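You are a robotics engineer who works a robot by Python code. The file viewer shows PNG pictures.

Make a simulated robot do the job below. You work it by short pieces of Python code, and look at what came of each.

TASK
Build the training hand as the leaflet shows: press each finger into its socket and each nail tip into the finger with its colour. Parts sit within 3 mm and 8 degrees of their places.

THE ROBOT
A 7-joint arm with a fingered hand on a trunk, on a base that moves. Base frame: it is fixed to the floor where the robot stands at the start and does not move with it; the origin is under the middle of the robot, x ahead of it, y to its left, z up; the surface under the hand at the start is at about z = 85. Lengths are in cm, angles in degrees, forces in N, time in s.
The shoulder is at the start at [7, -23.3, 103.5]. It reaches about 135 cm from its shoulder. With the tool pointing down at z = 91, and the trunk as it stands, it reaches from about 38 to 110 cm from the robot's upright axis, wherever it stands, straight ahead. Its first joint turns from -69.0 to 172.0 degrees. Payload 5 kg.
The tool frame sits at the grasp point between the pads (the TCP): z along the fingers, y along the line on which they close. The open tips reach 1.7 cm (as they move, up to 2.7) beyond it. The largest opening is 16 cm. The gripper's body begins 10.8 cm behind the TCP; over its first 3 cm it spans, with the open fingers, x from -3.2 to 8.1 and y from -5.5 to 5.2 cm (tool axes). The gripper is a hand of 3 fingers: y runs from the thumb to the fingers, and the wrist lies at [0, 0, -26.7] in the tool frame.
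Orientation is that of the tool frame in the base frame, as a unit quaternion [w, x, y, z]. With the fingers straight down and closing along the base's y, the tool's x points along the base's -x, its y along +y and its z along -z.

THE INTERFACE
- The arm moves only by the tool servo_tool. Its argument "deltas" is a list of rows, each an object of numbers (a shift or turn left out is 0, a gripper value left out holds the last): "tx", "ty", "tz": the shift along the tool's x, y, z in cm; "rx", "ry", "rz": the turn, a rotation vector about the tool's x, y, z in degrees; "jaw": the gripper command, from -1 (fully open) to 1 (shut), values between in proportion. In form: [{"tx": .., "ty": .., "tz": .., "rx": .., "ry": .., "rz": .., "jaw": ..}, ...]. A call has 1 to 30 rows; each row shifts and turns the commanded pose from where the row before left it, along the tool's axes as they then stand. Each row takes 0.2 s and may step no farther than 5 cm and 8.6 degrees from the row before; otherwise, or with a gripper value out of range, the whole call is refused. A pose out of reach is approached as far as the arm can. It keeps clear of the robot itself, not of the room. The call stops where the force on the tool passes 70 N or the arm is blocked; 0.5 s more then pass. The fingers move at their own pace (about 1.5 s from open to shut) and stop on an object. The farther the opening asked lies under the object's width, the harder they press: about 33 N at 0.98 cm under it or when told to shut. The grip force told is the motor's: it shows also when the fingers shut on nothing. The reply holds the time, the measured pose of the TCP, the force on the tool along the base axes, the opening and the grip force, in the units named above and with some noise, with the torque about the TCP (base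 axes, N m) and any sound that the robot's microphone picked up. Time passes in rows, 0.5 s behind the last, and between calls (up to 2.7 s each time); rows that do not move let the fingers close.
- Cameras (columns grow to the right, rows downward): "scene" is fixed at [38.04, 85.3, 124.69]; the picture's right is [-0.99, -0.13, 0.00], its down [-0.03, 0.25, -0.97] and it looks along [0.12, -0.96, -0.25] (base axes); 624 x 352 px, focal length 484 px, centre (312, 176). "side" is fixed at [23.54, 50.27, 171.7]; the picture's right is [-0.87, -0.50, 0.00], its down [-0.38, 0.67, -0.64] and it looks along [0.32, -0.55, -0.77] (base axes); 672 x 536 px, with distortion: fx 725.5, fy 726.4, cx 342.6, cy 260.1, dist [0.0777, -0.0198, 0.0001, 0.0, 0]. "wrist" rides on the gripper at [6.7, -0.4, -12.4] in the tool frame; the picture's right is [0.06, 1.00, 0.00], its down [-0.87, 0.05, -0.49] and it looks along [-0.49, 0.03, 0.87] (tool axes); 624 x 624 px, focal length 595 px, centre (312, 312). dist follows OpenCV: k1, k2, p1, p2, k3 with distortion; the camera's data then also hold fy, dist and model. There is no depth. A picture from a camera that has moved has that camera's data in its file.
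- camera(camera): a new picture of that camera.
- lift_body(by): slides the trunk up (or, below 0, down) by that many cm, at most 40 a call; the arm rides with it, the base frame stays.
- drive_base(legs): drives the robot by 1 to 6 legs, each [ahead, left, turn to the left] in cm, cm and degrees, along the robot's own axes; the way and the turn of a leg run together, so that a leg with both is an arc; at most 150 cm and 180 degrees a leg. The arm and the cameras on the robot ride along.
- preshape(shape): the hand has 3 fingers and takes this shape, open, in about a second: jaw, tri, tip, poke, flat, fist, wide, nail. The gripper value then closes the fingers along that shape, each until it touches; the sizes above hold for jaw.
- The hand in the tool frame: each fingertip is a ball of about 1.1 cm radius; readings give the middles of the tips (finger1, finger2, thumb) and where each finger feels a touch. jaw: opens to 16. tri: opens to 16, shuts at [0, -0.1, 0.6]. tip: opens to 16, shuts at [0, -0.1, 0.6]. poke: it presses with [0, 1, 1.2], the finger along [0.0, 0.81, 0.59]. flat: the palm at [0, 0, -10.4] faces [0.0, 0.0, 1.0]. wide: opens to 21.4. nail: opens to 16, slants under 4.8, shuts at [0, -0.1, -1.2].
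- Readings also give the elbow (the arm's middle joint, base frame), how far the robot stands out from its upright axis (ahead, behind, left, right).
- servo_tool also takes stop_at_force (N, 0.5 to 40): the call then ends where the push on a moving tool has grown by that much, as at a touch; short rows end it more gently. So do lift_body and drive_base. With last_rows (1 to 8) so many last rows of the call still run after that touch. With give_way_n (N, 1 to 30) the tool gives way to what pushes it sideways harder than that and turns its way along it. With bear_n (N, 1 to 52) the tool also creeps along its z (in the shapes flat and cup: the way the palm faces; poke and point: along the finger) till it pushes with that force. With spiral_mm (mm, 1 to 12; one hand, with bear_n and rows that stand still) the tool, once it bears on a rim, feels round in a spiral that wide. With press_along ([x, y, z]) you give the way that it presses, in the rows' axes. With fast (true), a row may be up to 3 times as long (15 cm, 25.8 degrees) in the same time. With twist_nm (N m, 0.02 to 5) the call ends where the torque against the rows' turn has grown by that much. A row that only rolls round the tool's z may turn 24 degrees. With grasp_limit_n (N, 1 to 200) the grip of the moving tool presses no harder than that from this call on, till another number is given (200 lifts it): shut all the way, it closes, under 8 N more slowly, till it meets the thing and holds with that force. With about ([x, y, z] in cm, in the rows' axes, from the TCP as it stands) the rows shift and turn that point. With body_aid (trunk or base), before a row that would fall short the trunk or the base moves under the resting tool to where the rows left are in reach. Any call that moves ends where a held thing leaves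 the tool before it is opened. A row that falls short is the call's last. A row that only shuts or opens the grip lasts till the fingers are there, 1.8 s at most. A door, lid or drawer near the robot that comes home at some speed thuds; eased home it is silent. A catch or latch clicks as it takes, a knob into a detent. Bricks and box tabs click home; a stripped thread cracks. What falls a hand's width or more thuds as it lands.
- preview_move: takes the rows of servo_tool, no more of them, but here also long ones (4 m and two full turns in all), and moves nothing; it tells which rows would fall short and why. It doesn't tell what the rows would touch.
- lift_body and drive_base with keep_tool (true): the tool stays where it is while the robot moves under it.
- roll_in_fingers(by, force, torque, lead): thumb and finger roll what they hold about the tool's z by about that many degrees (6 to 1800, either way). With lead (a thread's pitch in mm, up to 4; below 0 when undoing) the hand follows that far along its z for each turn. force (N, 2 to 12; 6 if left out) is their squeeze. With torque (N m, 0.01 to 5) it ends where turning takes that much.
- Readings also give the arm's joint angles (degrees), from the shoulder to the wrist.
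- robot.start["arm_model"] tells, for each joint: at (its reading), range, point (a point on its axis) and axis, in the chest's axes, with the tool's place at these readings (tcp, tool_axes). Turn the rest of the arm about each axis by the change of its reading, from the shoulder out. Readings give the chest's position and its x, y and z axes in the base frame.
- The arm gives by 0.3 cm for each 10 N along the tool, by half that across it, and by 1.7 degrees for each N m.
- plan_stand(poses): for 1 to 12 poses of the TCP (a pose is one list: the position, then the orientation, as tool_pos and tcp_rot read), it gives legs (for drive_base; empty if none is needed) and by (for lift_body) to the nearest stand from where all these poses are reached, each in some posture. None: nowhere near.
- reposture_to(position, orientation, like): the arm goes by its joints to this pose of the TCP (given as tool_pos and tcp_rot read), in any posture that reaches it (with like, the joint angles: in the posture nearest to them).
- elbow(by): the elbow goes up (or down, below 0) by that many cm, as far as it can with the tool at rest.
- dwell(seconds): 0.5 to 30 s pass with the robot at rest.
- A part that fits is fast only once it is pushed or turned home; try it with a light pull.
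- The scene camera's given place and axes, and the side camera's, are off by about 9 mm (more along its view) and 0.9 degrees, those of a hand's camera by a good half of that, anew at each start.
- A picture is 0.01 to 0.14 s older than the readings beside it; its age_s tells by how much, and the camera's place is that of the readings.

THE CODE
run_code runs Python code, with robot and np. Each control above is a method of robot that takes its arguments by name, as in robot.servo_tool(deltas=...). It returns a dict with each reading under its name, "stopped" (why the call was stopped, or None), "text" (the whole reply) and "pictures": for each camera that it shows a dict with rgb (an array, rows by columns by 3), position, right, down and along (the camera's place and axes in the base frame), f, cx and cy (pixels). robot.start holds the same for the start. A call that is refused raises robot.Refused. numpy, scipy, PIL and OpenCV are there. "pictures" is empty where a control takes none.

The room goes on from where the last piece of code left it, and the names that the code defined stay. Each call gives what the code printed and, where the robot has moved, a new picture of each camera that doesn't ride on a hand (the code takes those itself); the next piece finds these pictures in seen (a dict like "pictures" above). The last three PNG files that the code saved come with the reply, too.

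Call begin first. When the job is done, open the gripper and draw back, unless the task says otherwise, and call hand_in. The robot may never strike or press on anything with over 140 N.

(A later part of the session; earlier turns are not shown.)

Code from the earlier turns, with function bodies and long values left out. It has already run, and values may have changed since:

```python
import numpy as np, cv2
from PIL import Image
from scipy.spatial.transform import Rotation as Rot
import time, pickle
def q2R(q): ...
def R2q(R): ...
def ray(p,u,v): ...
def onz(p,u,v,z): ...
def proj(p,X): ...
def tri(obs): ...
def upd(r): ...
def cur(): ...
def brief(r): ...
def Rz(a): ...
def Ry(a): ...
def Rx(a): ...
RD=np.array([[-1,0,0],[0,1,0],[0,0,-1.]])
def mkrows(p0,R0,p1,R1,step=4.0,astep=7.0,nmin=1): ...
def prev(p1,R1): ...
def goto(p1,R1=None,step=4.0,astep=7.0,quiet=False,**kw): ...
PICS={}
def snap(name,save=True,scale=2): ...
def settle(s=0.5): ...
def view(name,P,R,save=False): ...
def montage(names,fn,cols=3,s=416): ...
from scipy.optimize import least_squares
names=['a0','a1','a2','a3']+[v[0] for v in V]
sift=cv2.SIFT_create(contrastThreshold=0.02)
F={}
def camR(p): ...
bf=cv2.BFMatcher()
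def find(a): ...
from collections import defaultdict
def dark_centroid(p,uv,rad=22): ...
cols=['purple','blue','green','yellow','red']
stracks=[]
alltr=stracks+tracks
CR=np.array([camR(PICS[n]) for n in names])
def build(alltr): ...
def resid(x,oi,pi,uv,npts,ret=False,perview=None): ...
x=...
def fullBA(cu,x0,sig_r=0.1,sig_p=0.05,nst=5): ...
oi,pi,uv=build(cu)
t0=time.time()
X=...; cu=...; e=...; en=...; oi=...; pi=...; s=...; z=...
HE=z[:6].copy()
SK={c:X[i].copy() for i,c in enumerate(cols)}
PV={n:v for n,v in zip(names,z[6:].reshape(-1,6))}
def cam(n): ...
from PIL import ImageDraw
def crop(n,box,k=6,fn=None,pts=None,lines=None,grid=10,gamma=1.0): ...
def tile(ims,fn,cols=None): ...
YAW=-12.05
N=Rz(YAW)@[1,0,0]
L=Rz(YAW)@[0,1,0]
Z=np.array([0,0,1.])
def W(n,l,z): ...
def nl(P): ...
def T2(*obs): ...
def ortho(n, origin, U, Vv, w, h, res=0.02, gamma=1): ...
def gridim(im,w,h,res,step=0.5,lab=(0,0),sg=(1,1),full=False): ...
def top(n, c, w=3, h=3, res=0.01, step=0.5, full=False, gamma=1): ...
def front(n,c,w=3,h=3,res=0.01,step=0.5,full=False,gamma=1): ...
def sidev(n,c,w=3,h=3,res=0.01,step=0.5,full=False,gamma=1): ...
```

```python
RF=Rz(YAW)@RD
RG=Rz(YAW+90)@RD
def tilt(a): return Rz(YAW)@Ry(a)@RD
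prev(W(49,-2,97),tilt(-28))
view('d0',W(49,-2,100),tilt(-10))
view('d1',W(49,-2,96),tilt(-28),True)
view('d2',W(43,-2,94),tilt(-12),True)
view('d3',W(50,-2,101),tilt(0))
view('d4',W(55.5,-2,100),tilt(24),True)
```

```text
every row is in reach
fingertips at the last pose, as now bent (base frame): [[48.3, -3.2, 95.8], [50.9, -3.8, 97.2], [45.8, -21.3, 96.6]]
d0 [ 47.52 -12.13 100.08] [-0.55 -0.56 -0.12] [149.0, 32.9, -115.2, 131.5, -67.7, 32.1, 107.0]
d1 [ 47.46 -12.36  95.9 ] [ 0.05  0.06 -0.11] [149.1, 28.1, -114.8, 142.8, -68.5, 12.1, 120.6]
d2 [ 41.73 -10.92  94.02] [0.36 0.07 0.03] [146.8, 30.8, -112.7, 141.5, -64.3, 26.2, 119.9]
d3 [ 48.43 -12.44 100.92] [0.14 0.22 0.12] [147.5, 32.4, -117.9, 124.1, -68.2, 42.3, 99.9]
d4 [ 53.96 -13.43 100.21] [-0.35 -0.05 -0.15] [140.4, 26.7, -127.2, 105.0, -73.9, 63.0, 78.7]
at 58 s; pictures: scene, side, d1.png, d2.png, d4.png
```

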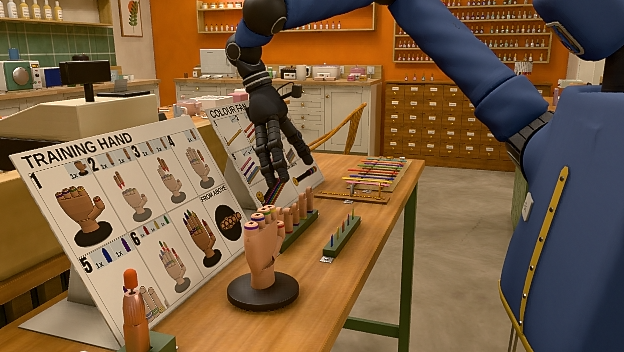

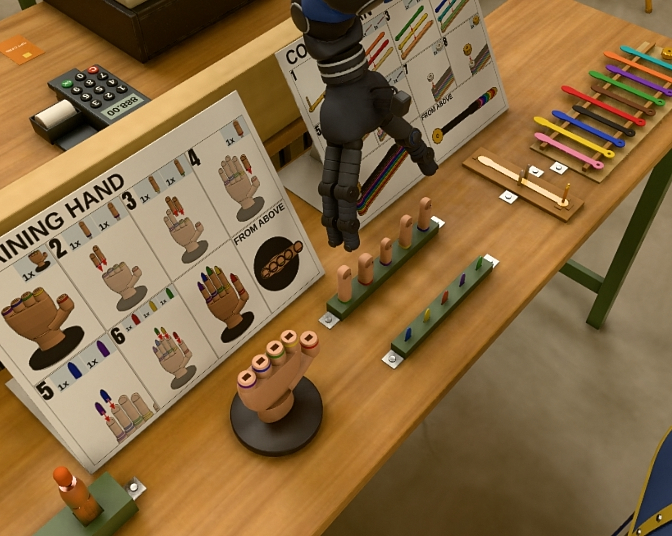

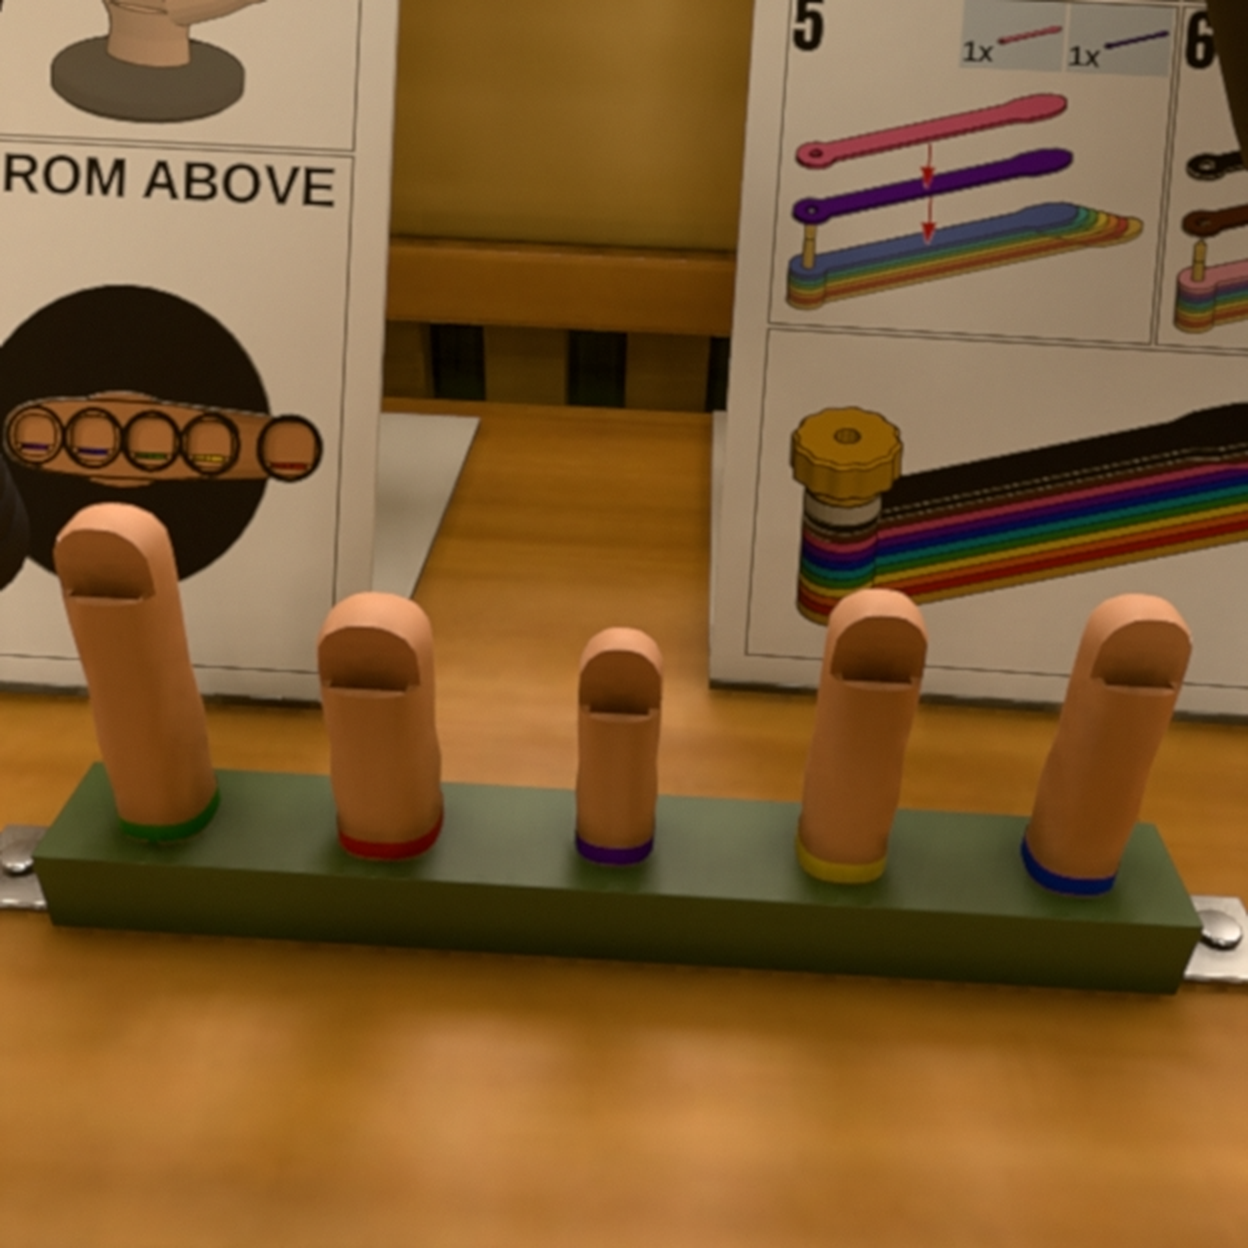

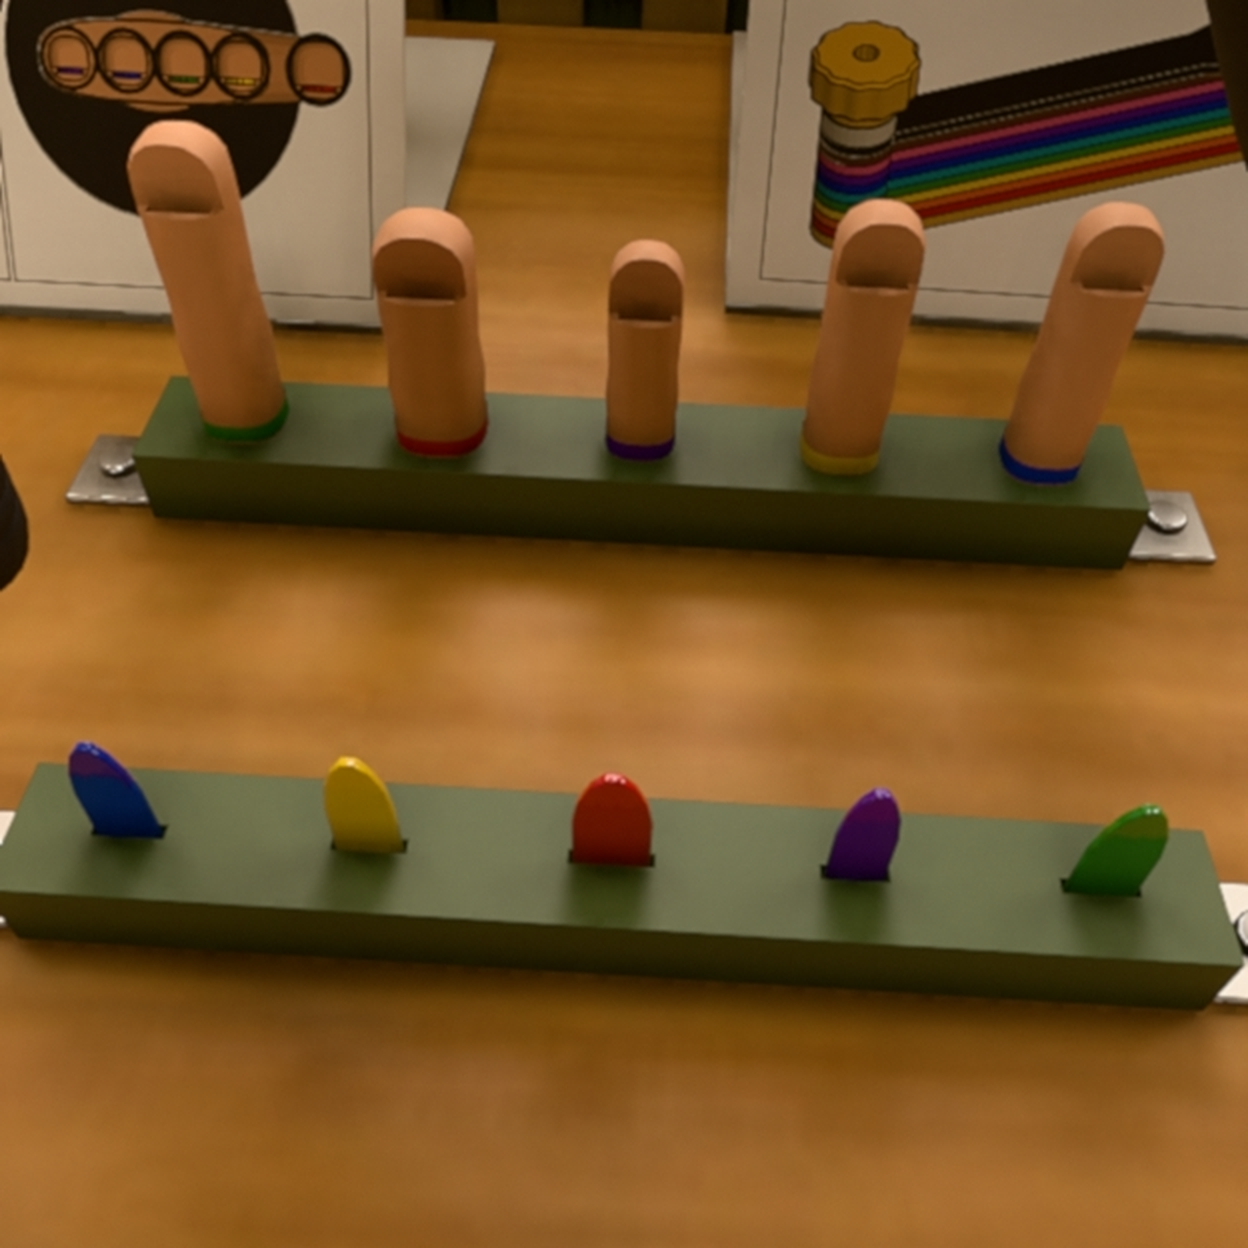

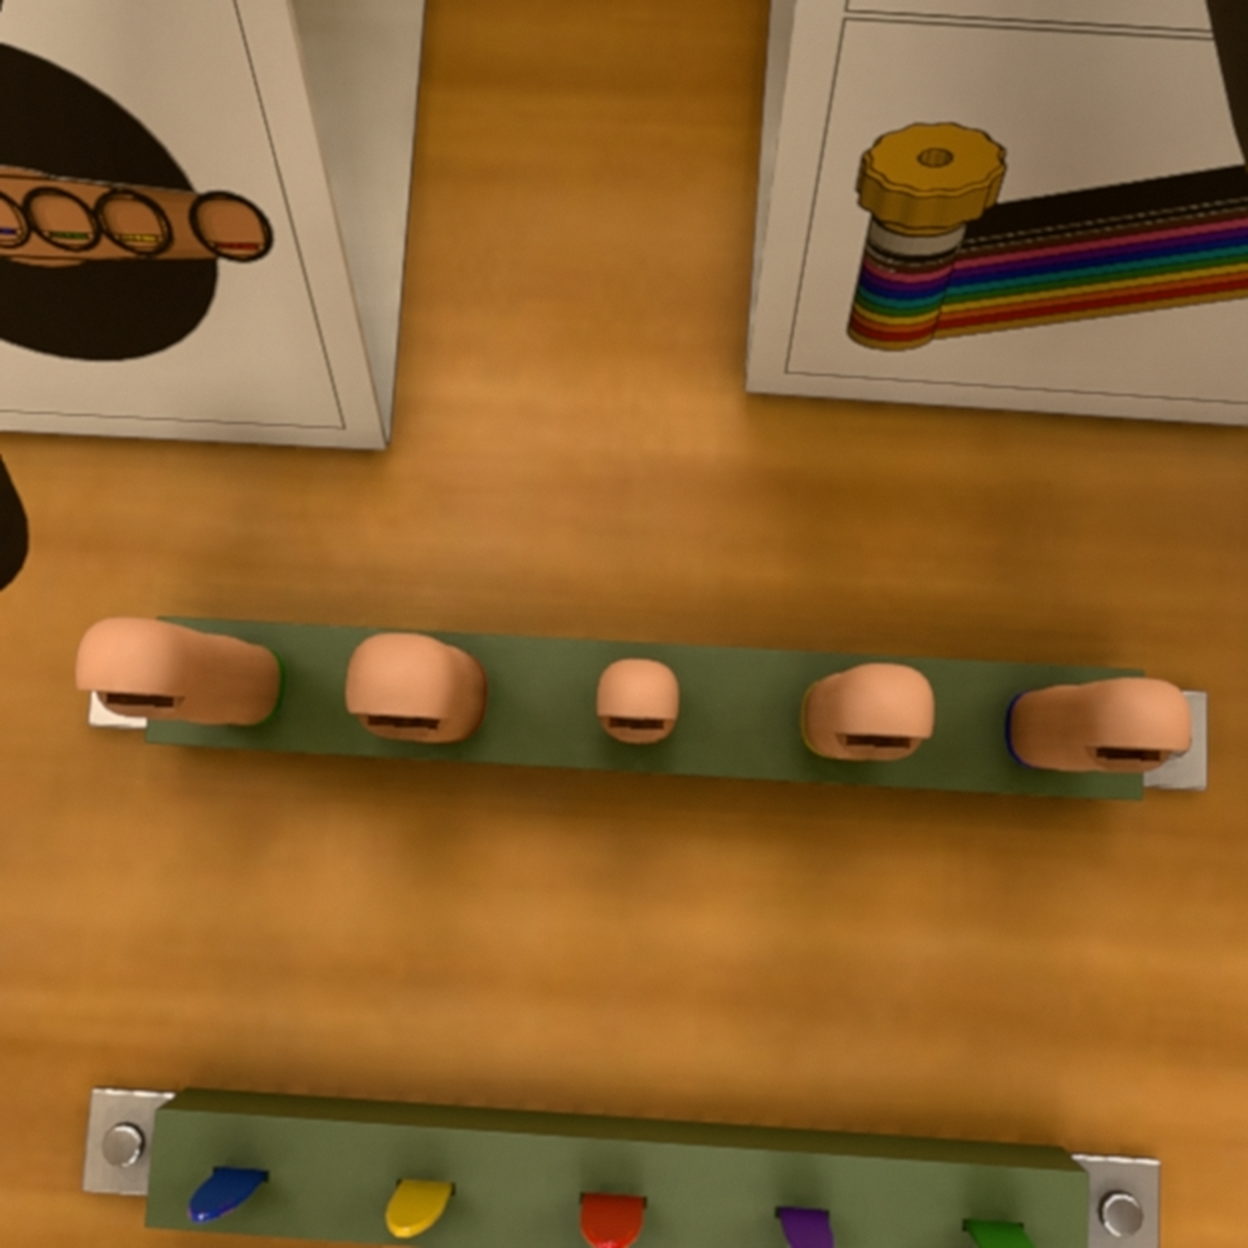

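```python
def feats(n):
    if n not in F:
        g=cv2.cvtColor(PICS[n]['rgb'],cv2.COLOR_RGB2GRAY); k,d=sift.detectAndCompute(g,None)
        F[n]=(np.array([x.pt for x in k])+0.25,d)
    return F[n]
def mktracks(names,tol=0.15):
    parent={}
    def find(a):
        while parent.setdefault(a,a)!=a: a=parent[a]
        return a
    C={n:cam(n) for n in names}
    for i,a in enumerate(names):
        for b in names[i+1:]:
            m=bf.knnMatch(feats(a)[1],feats(b)[1],k=2)
            for x in [x for x,y in m if x.distance<0.7*y.distance]:
                X,e=tri([(C[a],*F[a][0][x.queryIdx]),(C[b],*F[b][0][x.trainIdx])])
                if max(e)<tol and 80<X[2]<115 and 30<X[0]<90: parent[find((a,x.queryIdx))]=find((b,x.trainIdx))
    T=defaultdict(list)
    for k in list(parent): T[find(k)].append(k)
    return [[(n,*F[n][0][i]) for n,i in t] for t in T.values() if len(t)>=3 and len(set(n for n,i in t))==len(t)]
names=names+['d0','d1','d2','d3','d4']
idx={n:i for i,n in enumerate(names)}
CR=np.array([camR(PICS[n]) for n in names]); CP=np.array([PICS[n]['position'] for n in names])
man={'fFL':[('c1',271,613),('a3',262,484),('c16',363,532),('d1',35,857),('d2',134,455),('d4',146,743)],
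'fFR':[('c1',1122,661),('a3',1117,527),('c16',1144,993),('d1',1203,927),('d2',1150,510),('d4',1142,800)],
'fBR':[('a3',1104,438),('c16',1188,888),('d1',1156,824),('d2',1123,428),('d4',1143,670)],
'fBL':[('a3',279,398),('d1',95,763),('d2',171,377),('d4',158,616)],
'nFL':[('c1',251,1036),('a3',201,878),('c16',109,868),('c14',416,567),('d4',146,1226)],
'nBL':[('c1',264,931),('a3',225,772),('c16',181,787),('c14',499,572),('d2',38,764),('d4',158,1106)],
'nFR':[('c1',1103,1092),('a3',1139,937),('d2',1244,964)],
'nBR':[('c1',1101,983),('a3',1124,826),('d2',1203,830),('d4',1089,1172)]}
mt=[[(n,u/2,v/2) for n,u,v in t] for t in man.values()]
cu=stracks+mt+mktracks(names)
z=np.r_[z,np.zeros(30)]
for th in [1.5,1.0,1.0]:
    z,e,X,oi,pi,s=fullBA(cu,z); en=np.linalg.norm(e,axis=1)
    print(np.round(z[:6],3),np.median(en),np.median(en[pi<5]),len(cu))
    cu_last=cu
    cu=[t for j,t in enumerate(cu) if j<13 or en[pi==j].max()<th]
HE=z[:6].copy(); SK={c:X[i].copy() for i,c in enumerate(cols)}; PV={n:v for n,v in zip(names,z[6:].reshape(-1,6))}; BAX=X.copy(); BAT=cu_last
print({c:np.round(nl(SK[c]),3) for c in cols})
for i,k in enumerate(man): print(k,np.round(nl(X[5+i]),3),np.round(en[pi==5+i],2))
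for n in names[-5:]: print(n,np.round(PV[n],3))
```

```text
[ 0.302  0.386  0.2    0.015 -0.142 -0.757] 0.37231797434386604 0.10205157420915811 1274
[ 0.201  0.292  0.059  0.075  0.071 -0.203] 0.22700454912274315 0.05475288147008534 955
[ 0.202  0.289  0.063  0.08   0.076 -0.195] 0.20620660184007014 0.05009171192193436 844
{'purple': array([50.227, 29.361, 98.975]), 'blue': array([50.227, 27.065, 99.57 ]), 'green': array([50.227, 24.766, 99.765]), 'yellow': array([50.226, 22.467, 99.466]), 'red': array([50.221, 19.32 , 95.567])}
fFL [53.726  9.303 86.941] [0.36 1.55 0.38 0.08 0.38 1.34]
fFR [ 53.701 -13.484  86.946] [1.43 0.22 0.67 0.26 0.19 0.92]
fBR [ 56.64  -13.535  86.927] [0.84 1.26 0.59 0.76 0.63]
fBL [56.691  9.395 86.898] [0.08 0.11 0.17 0.19]
nFL [42.944  8.375 86.747] [0.21 1.01 0.45 0.38 0.46]
nBL [45.484  8.414 86.685] [0.31 0.51 0.87 0.38 0.4  1.17]
nFR [ 42.925 -12.506  86.766] [0.4  0.62 0.69]
nBR [ 45.477 -12.547  86.762] [0.3  0.33 0.44 0.16]
d0 [-0.066  0.038 -0.024 -0.077 -0.046 -0.006]
d1 [ 0.043  0.037 -0.056  0.094 -0.02  -0.003]
d2 [ 0.162 -0.027  0.022 -0.023  0.094 -0.015]
d3 [ 0.007 -0.055 -0.007  0.112  0.031 -0.009]
d4 [-0.071 -0.011 -0.077  0.008  0.029  0.044]
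at 58 s; pictures: none, as the robot has not moved
```

```python
fcols=['green','red','purple','yellow','blue']
ims=[front('d1',(55.2,-2.08,90.5),24,9,0.016,1.0),top('d4',(55.2,-2.08,87.0),24,4,0.016,1.0),top('d4',(55.2,-2.08,92.0),24,4,0.016,1.0)]
M=Image.new('RGB',(1500,sum(i.height for i in ims)));y=0
for i in ims: M.paste(i,(0,y)); y+=i.height
M.save('o1.png')
ims=[front('d2',(44.21,-2.08,87.8),22,4,0.015,1.0),top('c1',(44.21,-2.08,86.75),22,3,0.015,1.0),top('d2',(44.21,-2.08,86.75),22,3,0.015,1.0),top('d4',(44.21,-2.08,86.75),22,3,0.015,1.0),front('d4',(44.21,-2.08,87.8),22,4,0.015,1.0)]
M=Image.new('RGB',(1500,sum(i.height for i in ims)));y=0
for i in ims: M.paste(i,(0,y)); y+=i.height
M.save('o2.png')
```

```text
at 58 s; pictures: o1.png, o2.png
```

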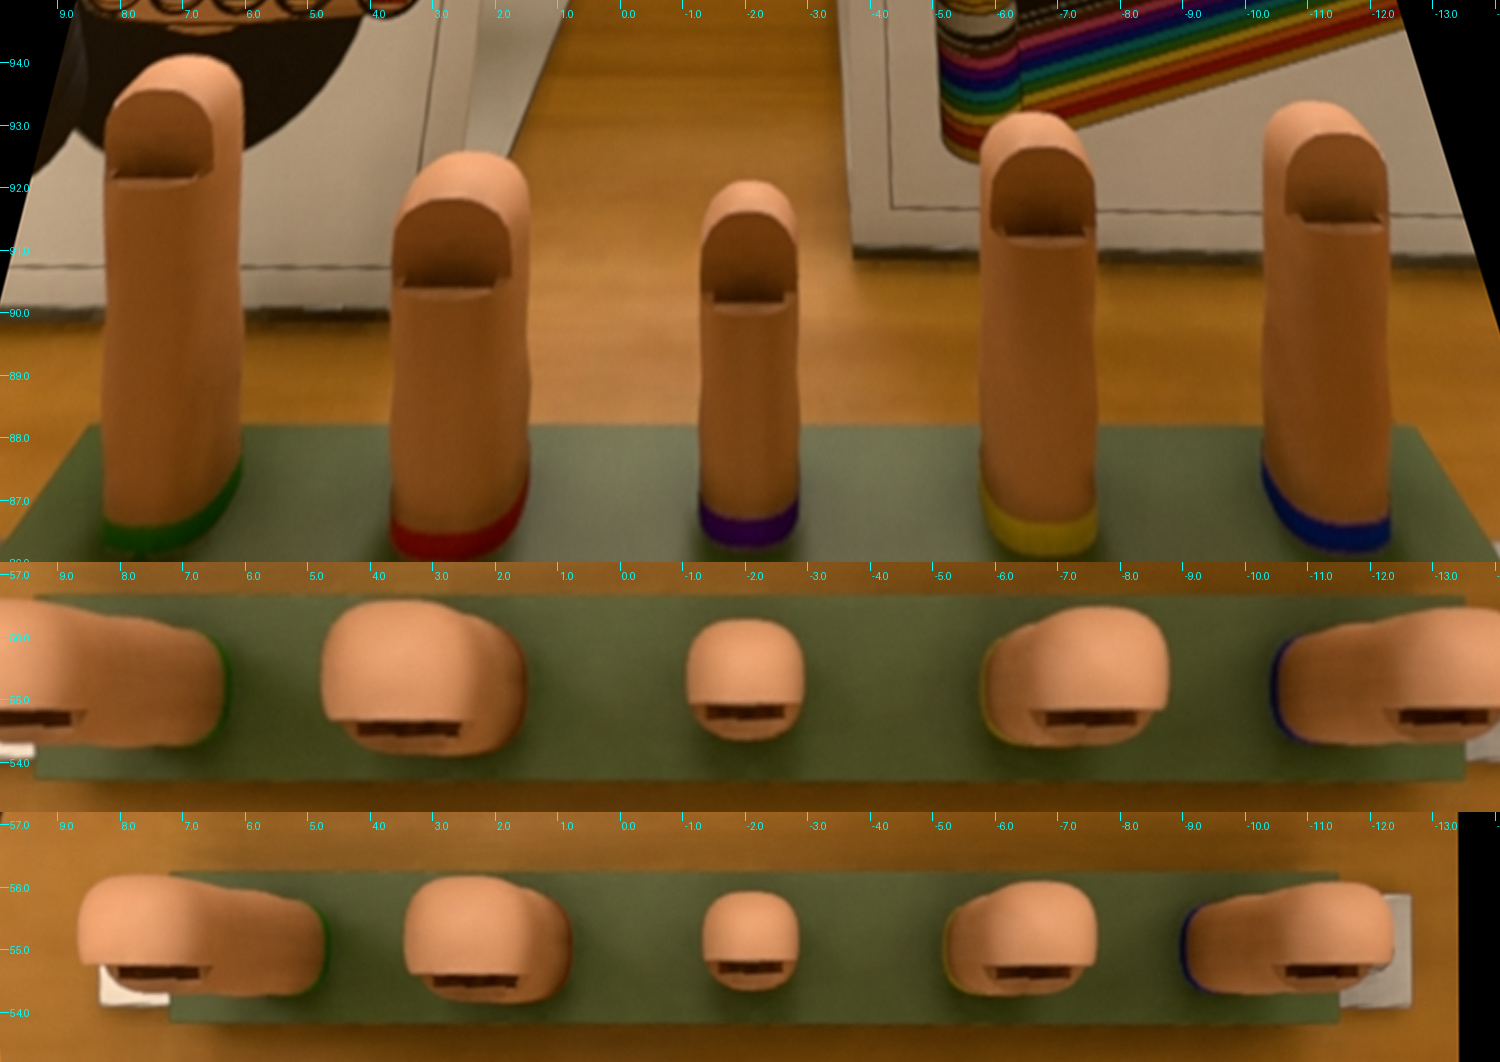

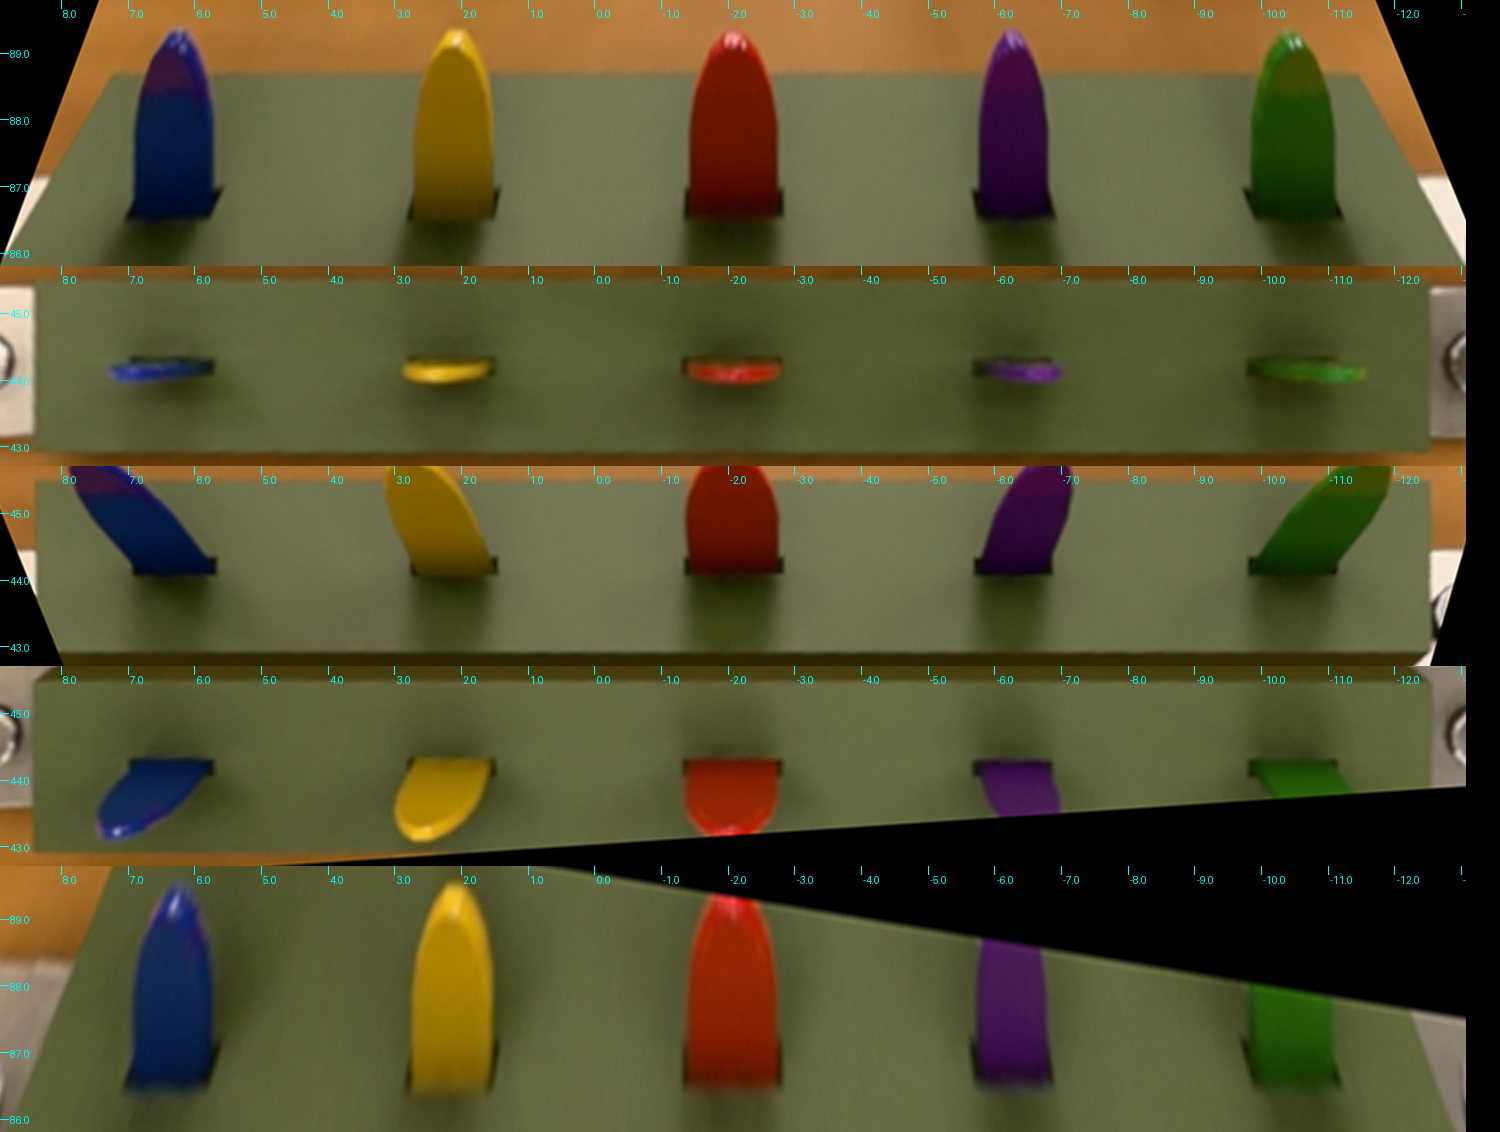

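```python
FL={'green':7.16,'red':2.55,'purple':-2.06,'yellow':-6.68,'blue':-11.29}; FN=55.19; FZ=86.93
NL={'blue':6.33,'yellow':2.12,'red':-2.08,'purple':-6.28,'green':-10.47}; NN=44.21; NZ=86.75
goto(W(48,0,106),RF,quiet=True)
goto(W(42,20,108),RG)
r=upd(robot.preshape(shape='tip')); print(r['text'])
ims=[]
for j in [0.0,0.5,0.75,1.0]:
    r=upd(robot.servo_tool(deltas=[{'jaw':j}]*3)); print(j,r['opening'],r['fingertips'],r['finger_force'])
    snap('t%d'%(j*100),save=False)
montage(['t0','t50','t75','t100'],'m1.png',2,624)
p=robot.camera(camera='scene')['pictures']['scene']
u,v=proj(p,cur()[0]); crop(p,(u-70,max(0,v-110),u+70,v+30),6,'sc.png')
```

```text
{'stopped': None, 't': 63.7, 'tool_pos': [45.28, 10.61, 108.08], 'tcp_rot': [0.003, -0.629, 0.777, 0.001], 'ft_force': [0.6, 0.3, -0.5], 'wrist_torque': [0.01, 0.0, 0.03], 'opening': 16.02, 'finger_force': 0.1, 'joint angles': [151.7, 11.3, -111.3, 112.2, -56.1, 52.1, 27.9]}
t: 64.6
tool_pos: [45.28, 10.62, 108.08]
tcp_rot: [0.003, -0.629, 0.777, 0.001]
ft_force: [-0.6, 0.4, 0.7]
wrist_torque: [-0.02, -0.01, 0.01]
opening: 16.02
finger_force: 0.0
shape: tip
fingertips: [[1.55, 9.02, 0.6], [-1.55, 9.01, 0.6], [0.0, -9.11, 0.44]]
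joint angles: [151.7, 11.3, -111.3, 112.2, -56.1, 52.1, 27.9]
elbow: [26.61, -30.93, 151.94]
trunk travel left (down, up): [-42.5, 51.5]
robot x, y, heading: [-7.75, 0.16, 0.1]
stands out: [63.8, 28.0, 28.0, 39.7]
chest position: [-7.47, -0.17, 103.43]
chest axes: [[1.0, 0.0001, -0.0032], [-0.0001, 1.0, 0.0018], [0.0032, -0.0018, 1.0]]
0.0 7.93 [[1.44, 4.99, 0.61], [-1.52, 5.04, 0.63], [-0.03, -5.2, 0.54]] 0.0
0.5 3.97 [[1.61, 2.98, 0.54], [-1.48, 3.0, 0.65], [-0.01, -3.25, 0.49]] 0.1
0.75 2.01 [[1.52, 2.1, 0.54], [-1.47, 2.16, 0.58], [0.0, -2.21, 0.51]] 0.0
1.0 0.01 [[1.54, 0.42, 0.4], [-1.48, 0.43, 0.36], [0.06, -0.31, 0.19]] 33.0
at 72 s; pictures: scene, side, m1.png, sc.png
```

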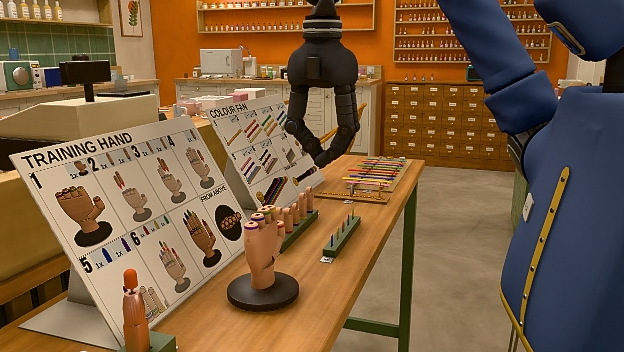

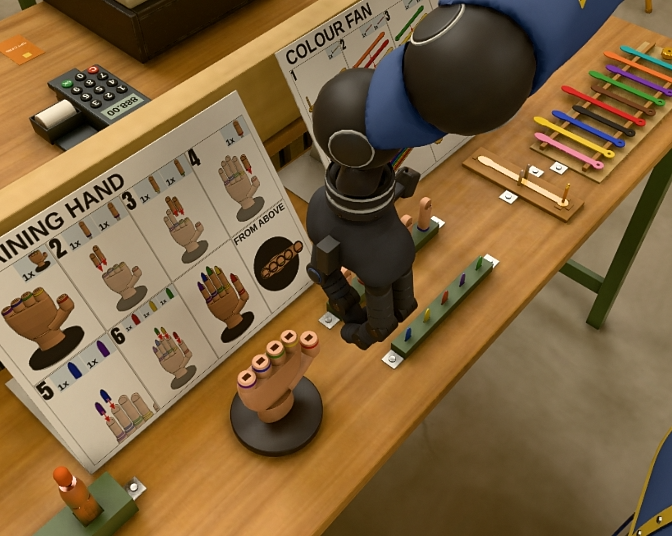

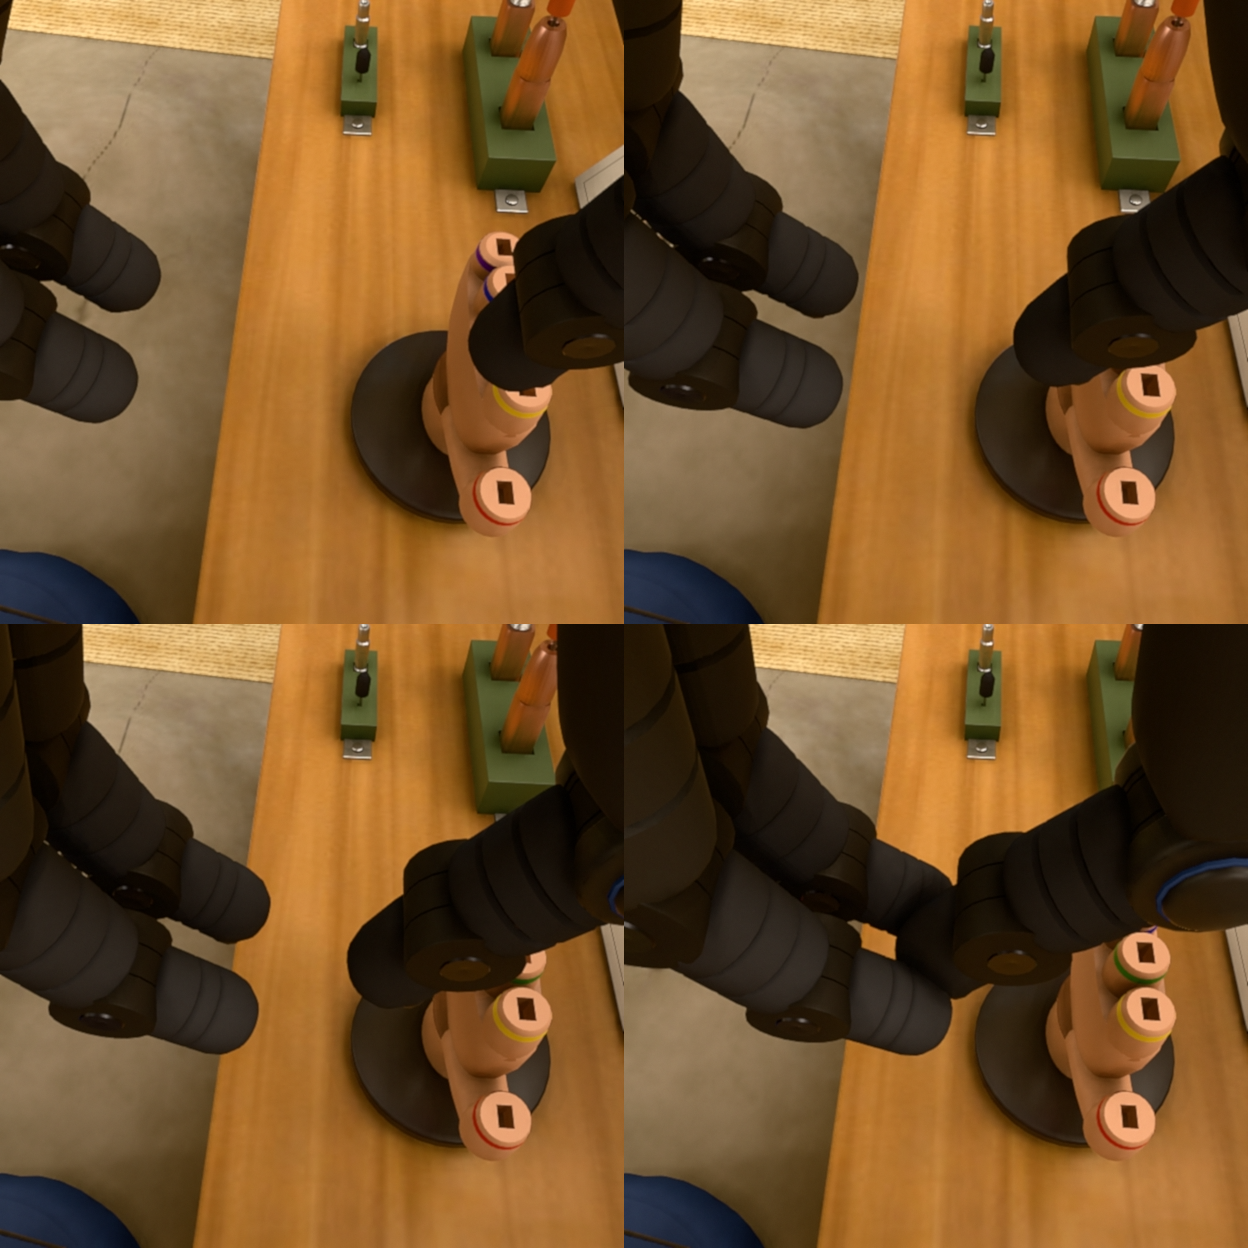

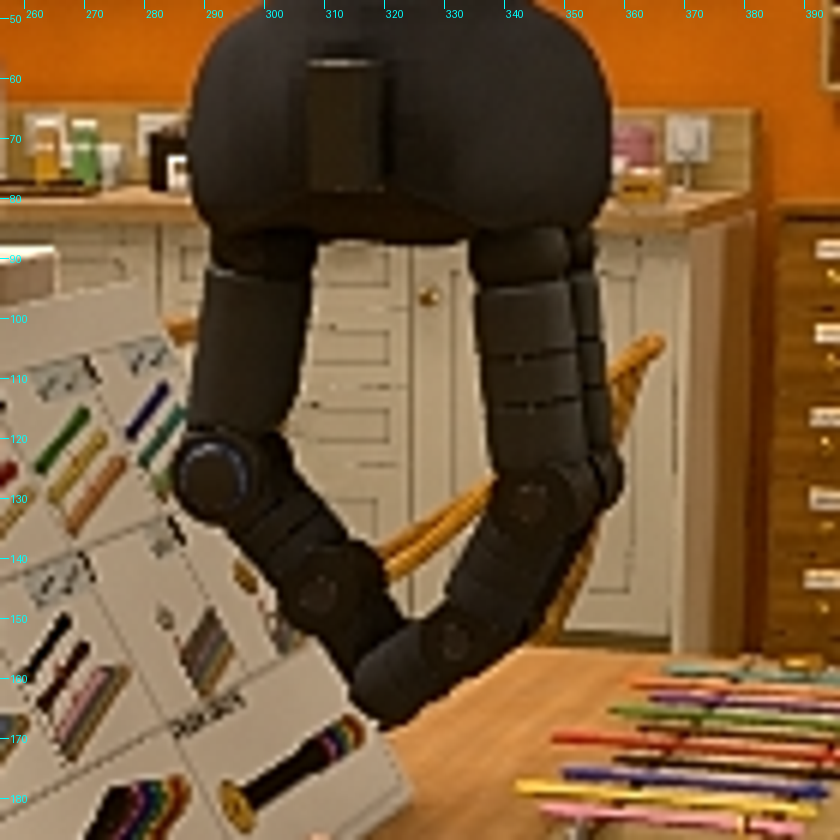

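```python
sc_ims=[]
for sh in ['nail','tri','jaw']:
    r=upd(robot.preshape(shape=sh)); print(sh,r['opening'],r['fingertips'])
    for j in [0.5,0.75,0.9,1.0]:
        r=upd(robot.servo_tool(deltas=[{'jaw':j}]*3)); print(j,r['opening'],r['fingertips'],r['finger_force'])
        snap(sh+'%d'%(j*100),save=False)
        if j in (0.75,1.0):
            p=r['pictures']['scene'] if 'scene' in r['pictures'] else robot.camera(camera='scene')['pictures']['scene']
            sc_ims.append(crop(p,(270,80,370,180),4))
montage([sh+j for sh in ['nail','tri','jaw'] for j in ['75','90','100']],'m1.png',3,460)
tile(sc_ims,'sc.png',2)
```

```text
nail 16.01 [[1.41, 8.46, 0.95], [-1.47, 8.52, 0.84], [0.04, -8.78, 0.65]]
0.5 3.94 [[1.48, 2.9, -1.19], [-1.52, 3.06, -1.17], [0.04, -3.23, -1.32]] 0.0
0.75 1.91 [[1.61, 1.93, -1.15], [-1.5, 1.99, -1.17], [-0.02, -2.14, -1.34]] 0.1
0.9 0.75 [[1.48, 1.39, -1.24], [-1.49, 1.39, -1.18], [0.0, -1.65, -1.33]] 0.1
1.0 0.0 [[1.47, 0.44, -1.44], [-1.53, 0.38, -1.33], [-0.02, -0.49, -1.61]] 32.9
tri 16.01 [[1.47, 8.56, 0.82], [-1.45, 8.62, 0.8], [-0.01, -8.83, 0.56]]
0.5 3.98 [[1.54, 3.0, 0.62], [-1.42, 2.98, 0.57], [0.0, -3.2, 0.46]] 0.0
0.75 2.01 [[1.52, 2.13, 0.62], [-1.44, 2.07, 0.56], [-0.09, -2.19, 0.51]] 0.0
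0.9 0.72 [[1.53, 1.24, 0.66], [-1.45, 1.39, 0.61], [0.04, -1.59, 0.47]] 0.1
1.0 0.0 [[1.45, 0.37, 0.39], [-1.51, 0.43, 0.32], [-0.05, -0.4, 0.19]] 33.1
jaw 16.0 [[1.45, 8.59, 0.83], [-1.48, 8.62, 0.81], [0.01, -8.62, 0.81]]
0.5 3.83 [[1.55, 2.98, 0.57], [-1.46, 3.05, 0.61], [-0.02, -3.25, 0.53]] 0.1
0.75 2.1 [[1.53, 2.0, 0.61], [-1.47, 1.9, 0.64], [0.03, -1.99, 0.34]] 0.2
0.9 0.85 [[1.57, 1.48, 0.62], [-1.49, 1.59, 0.63], [-0.05, -1.64, 0.49]] 0.2
1.0 0.01 [[1.48, 0.26, 0.42], [-1.49, 0.22, 0.42], [0.0, -0.4, 0.23]] 32.9
at 96 s; pictures: scene, side, m1.png, sc.png
```

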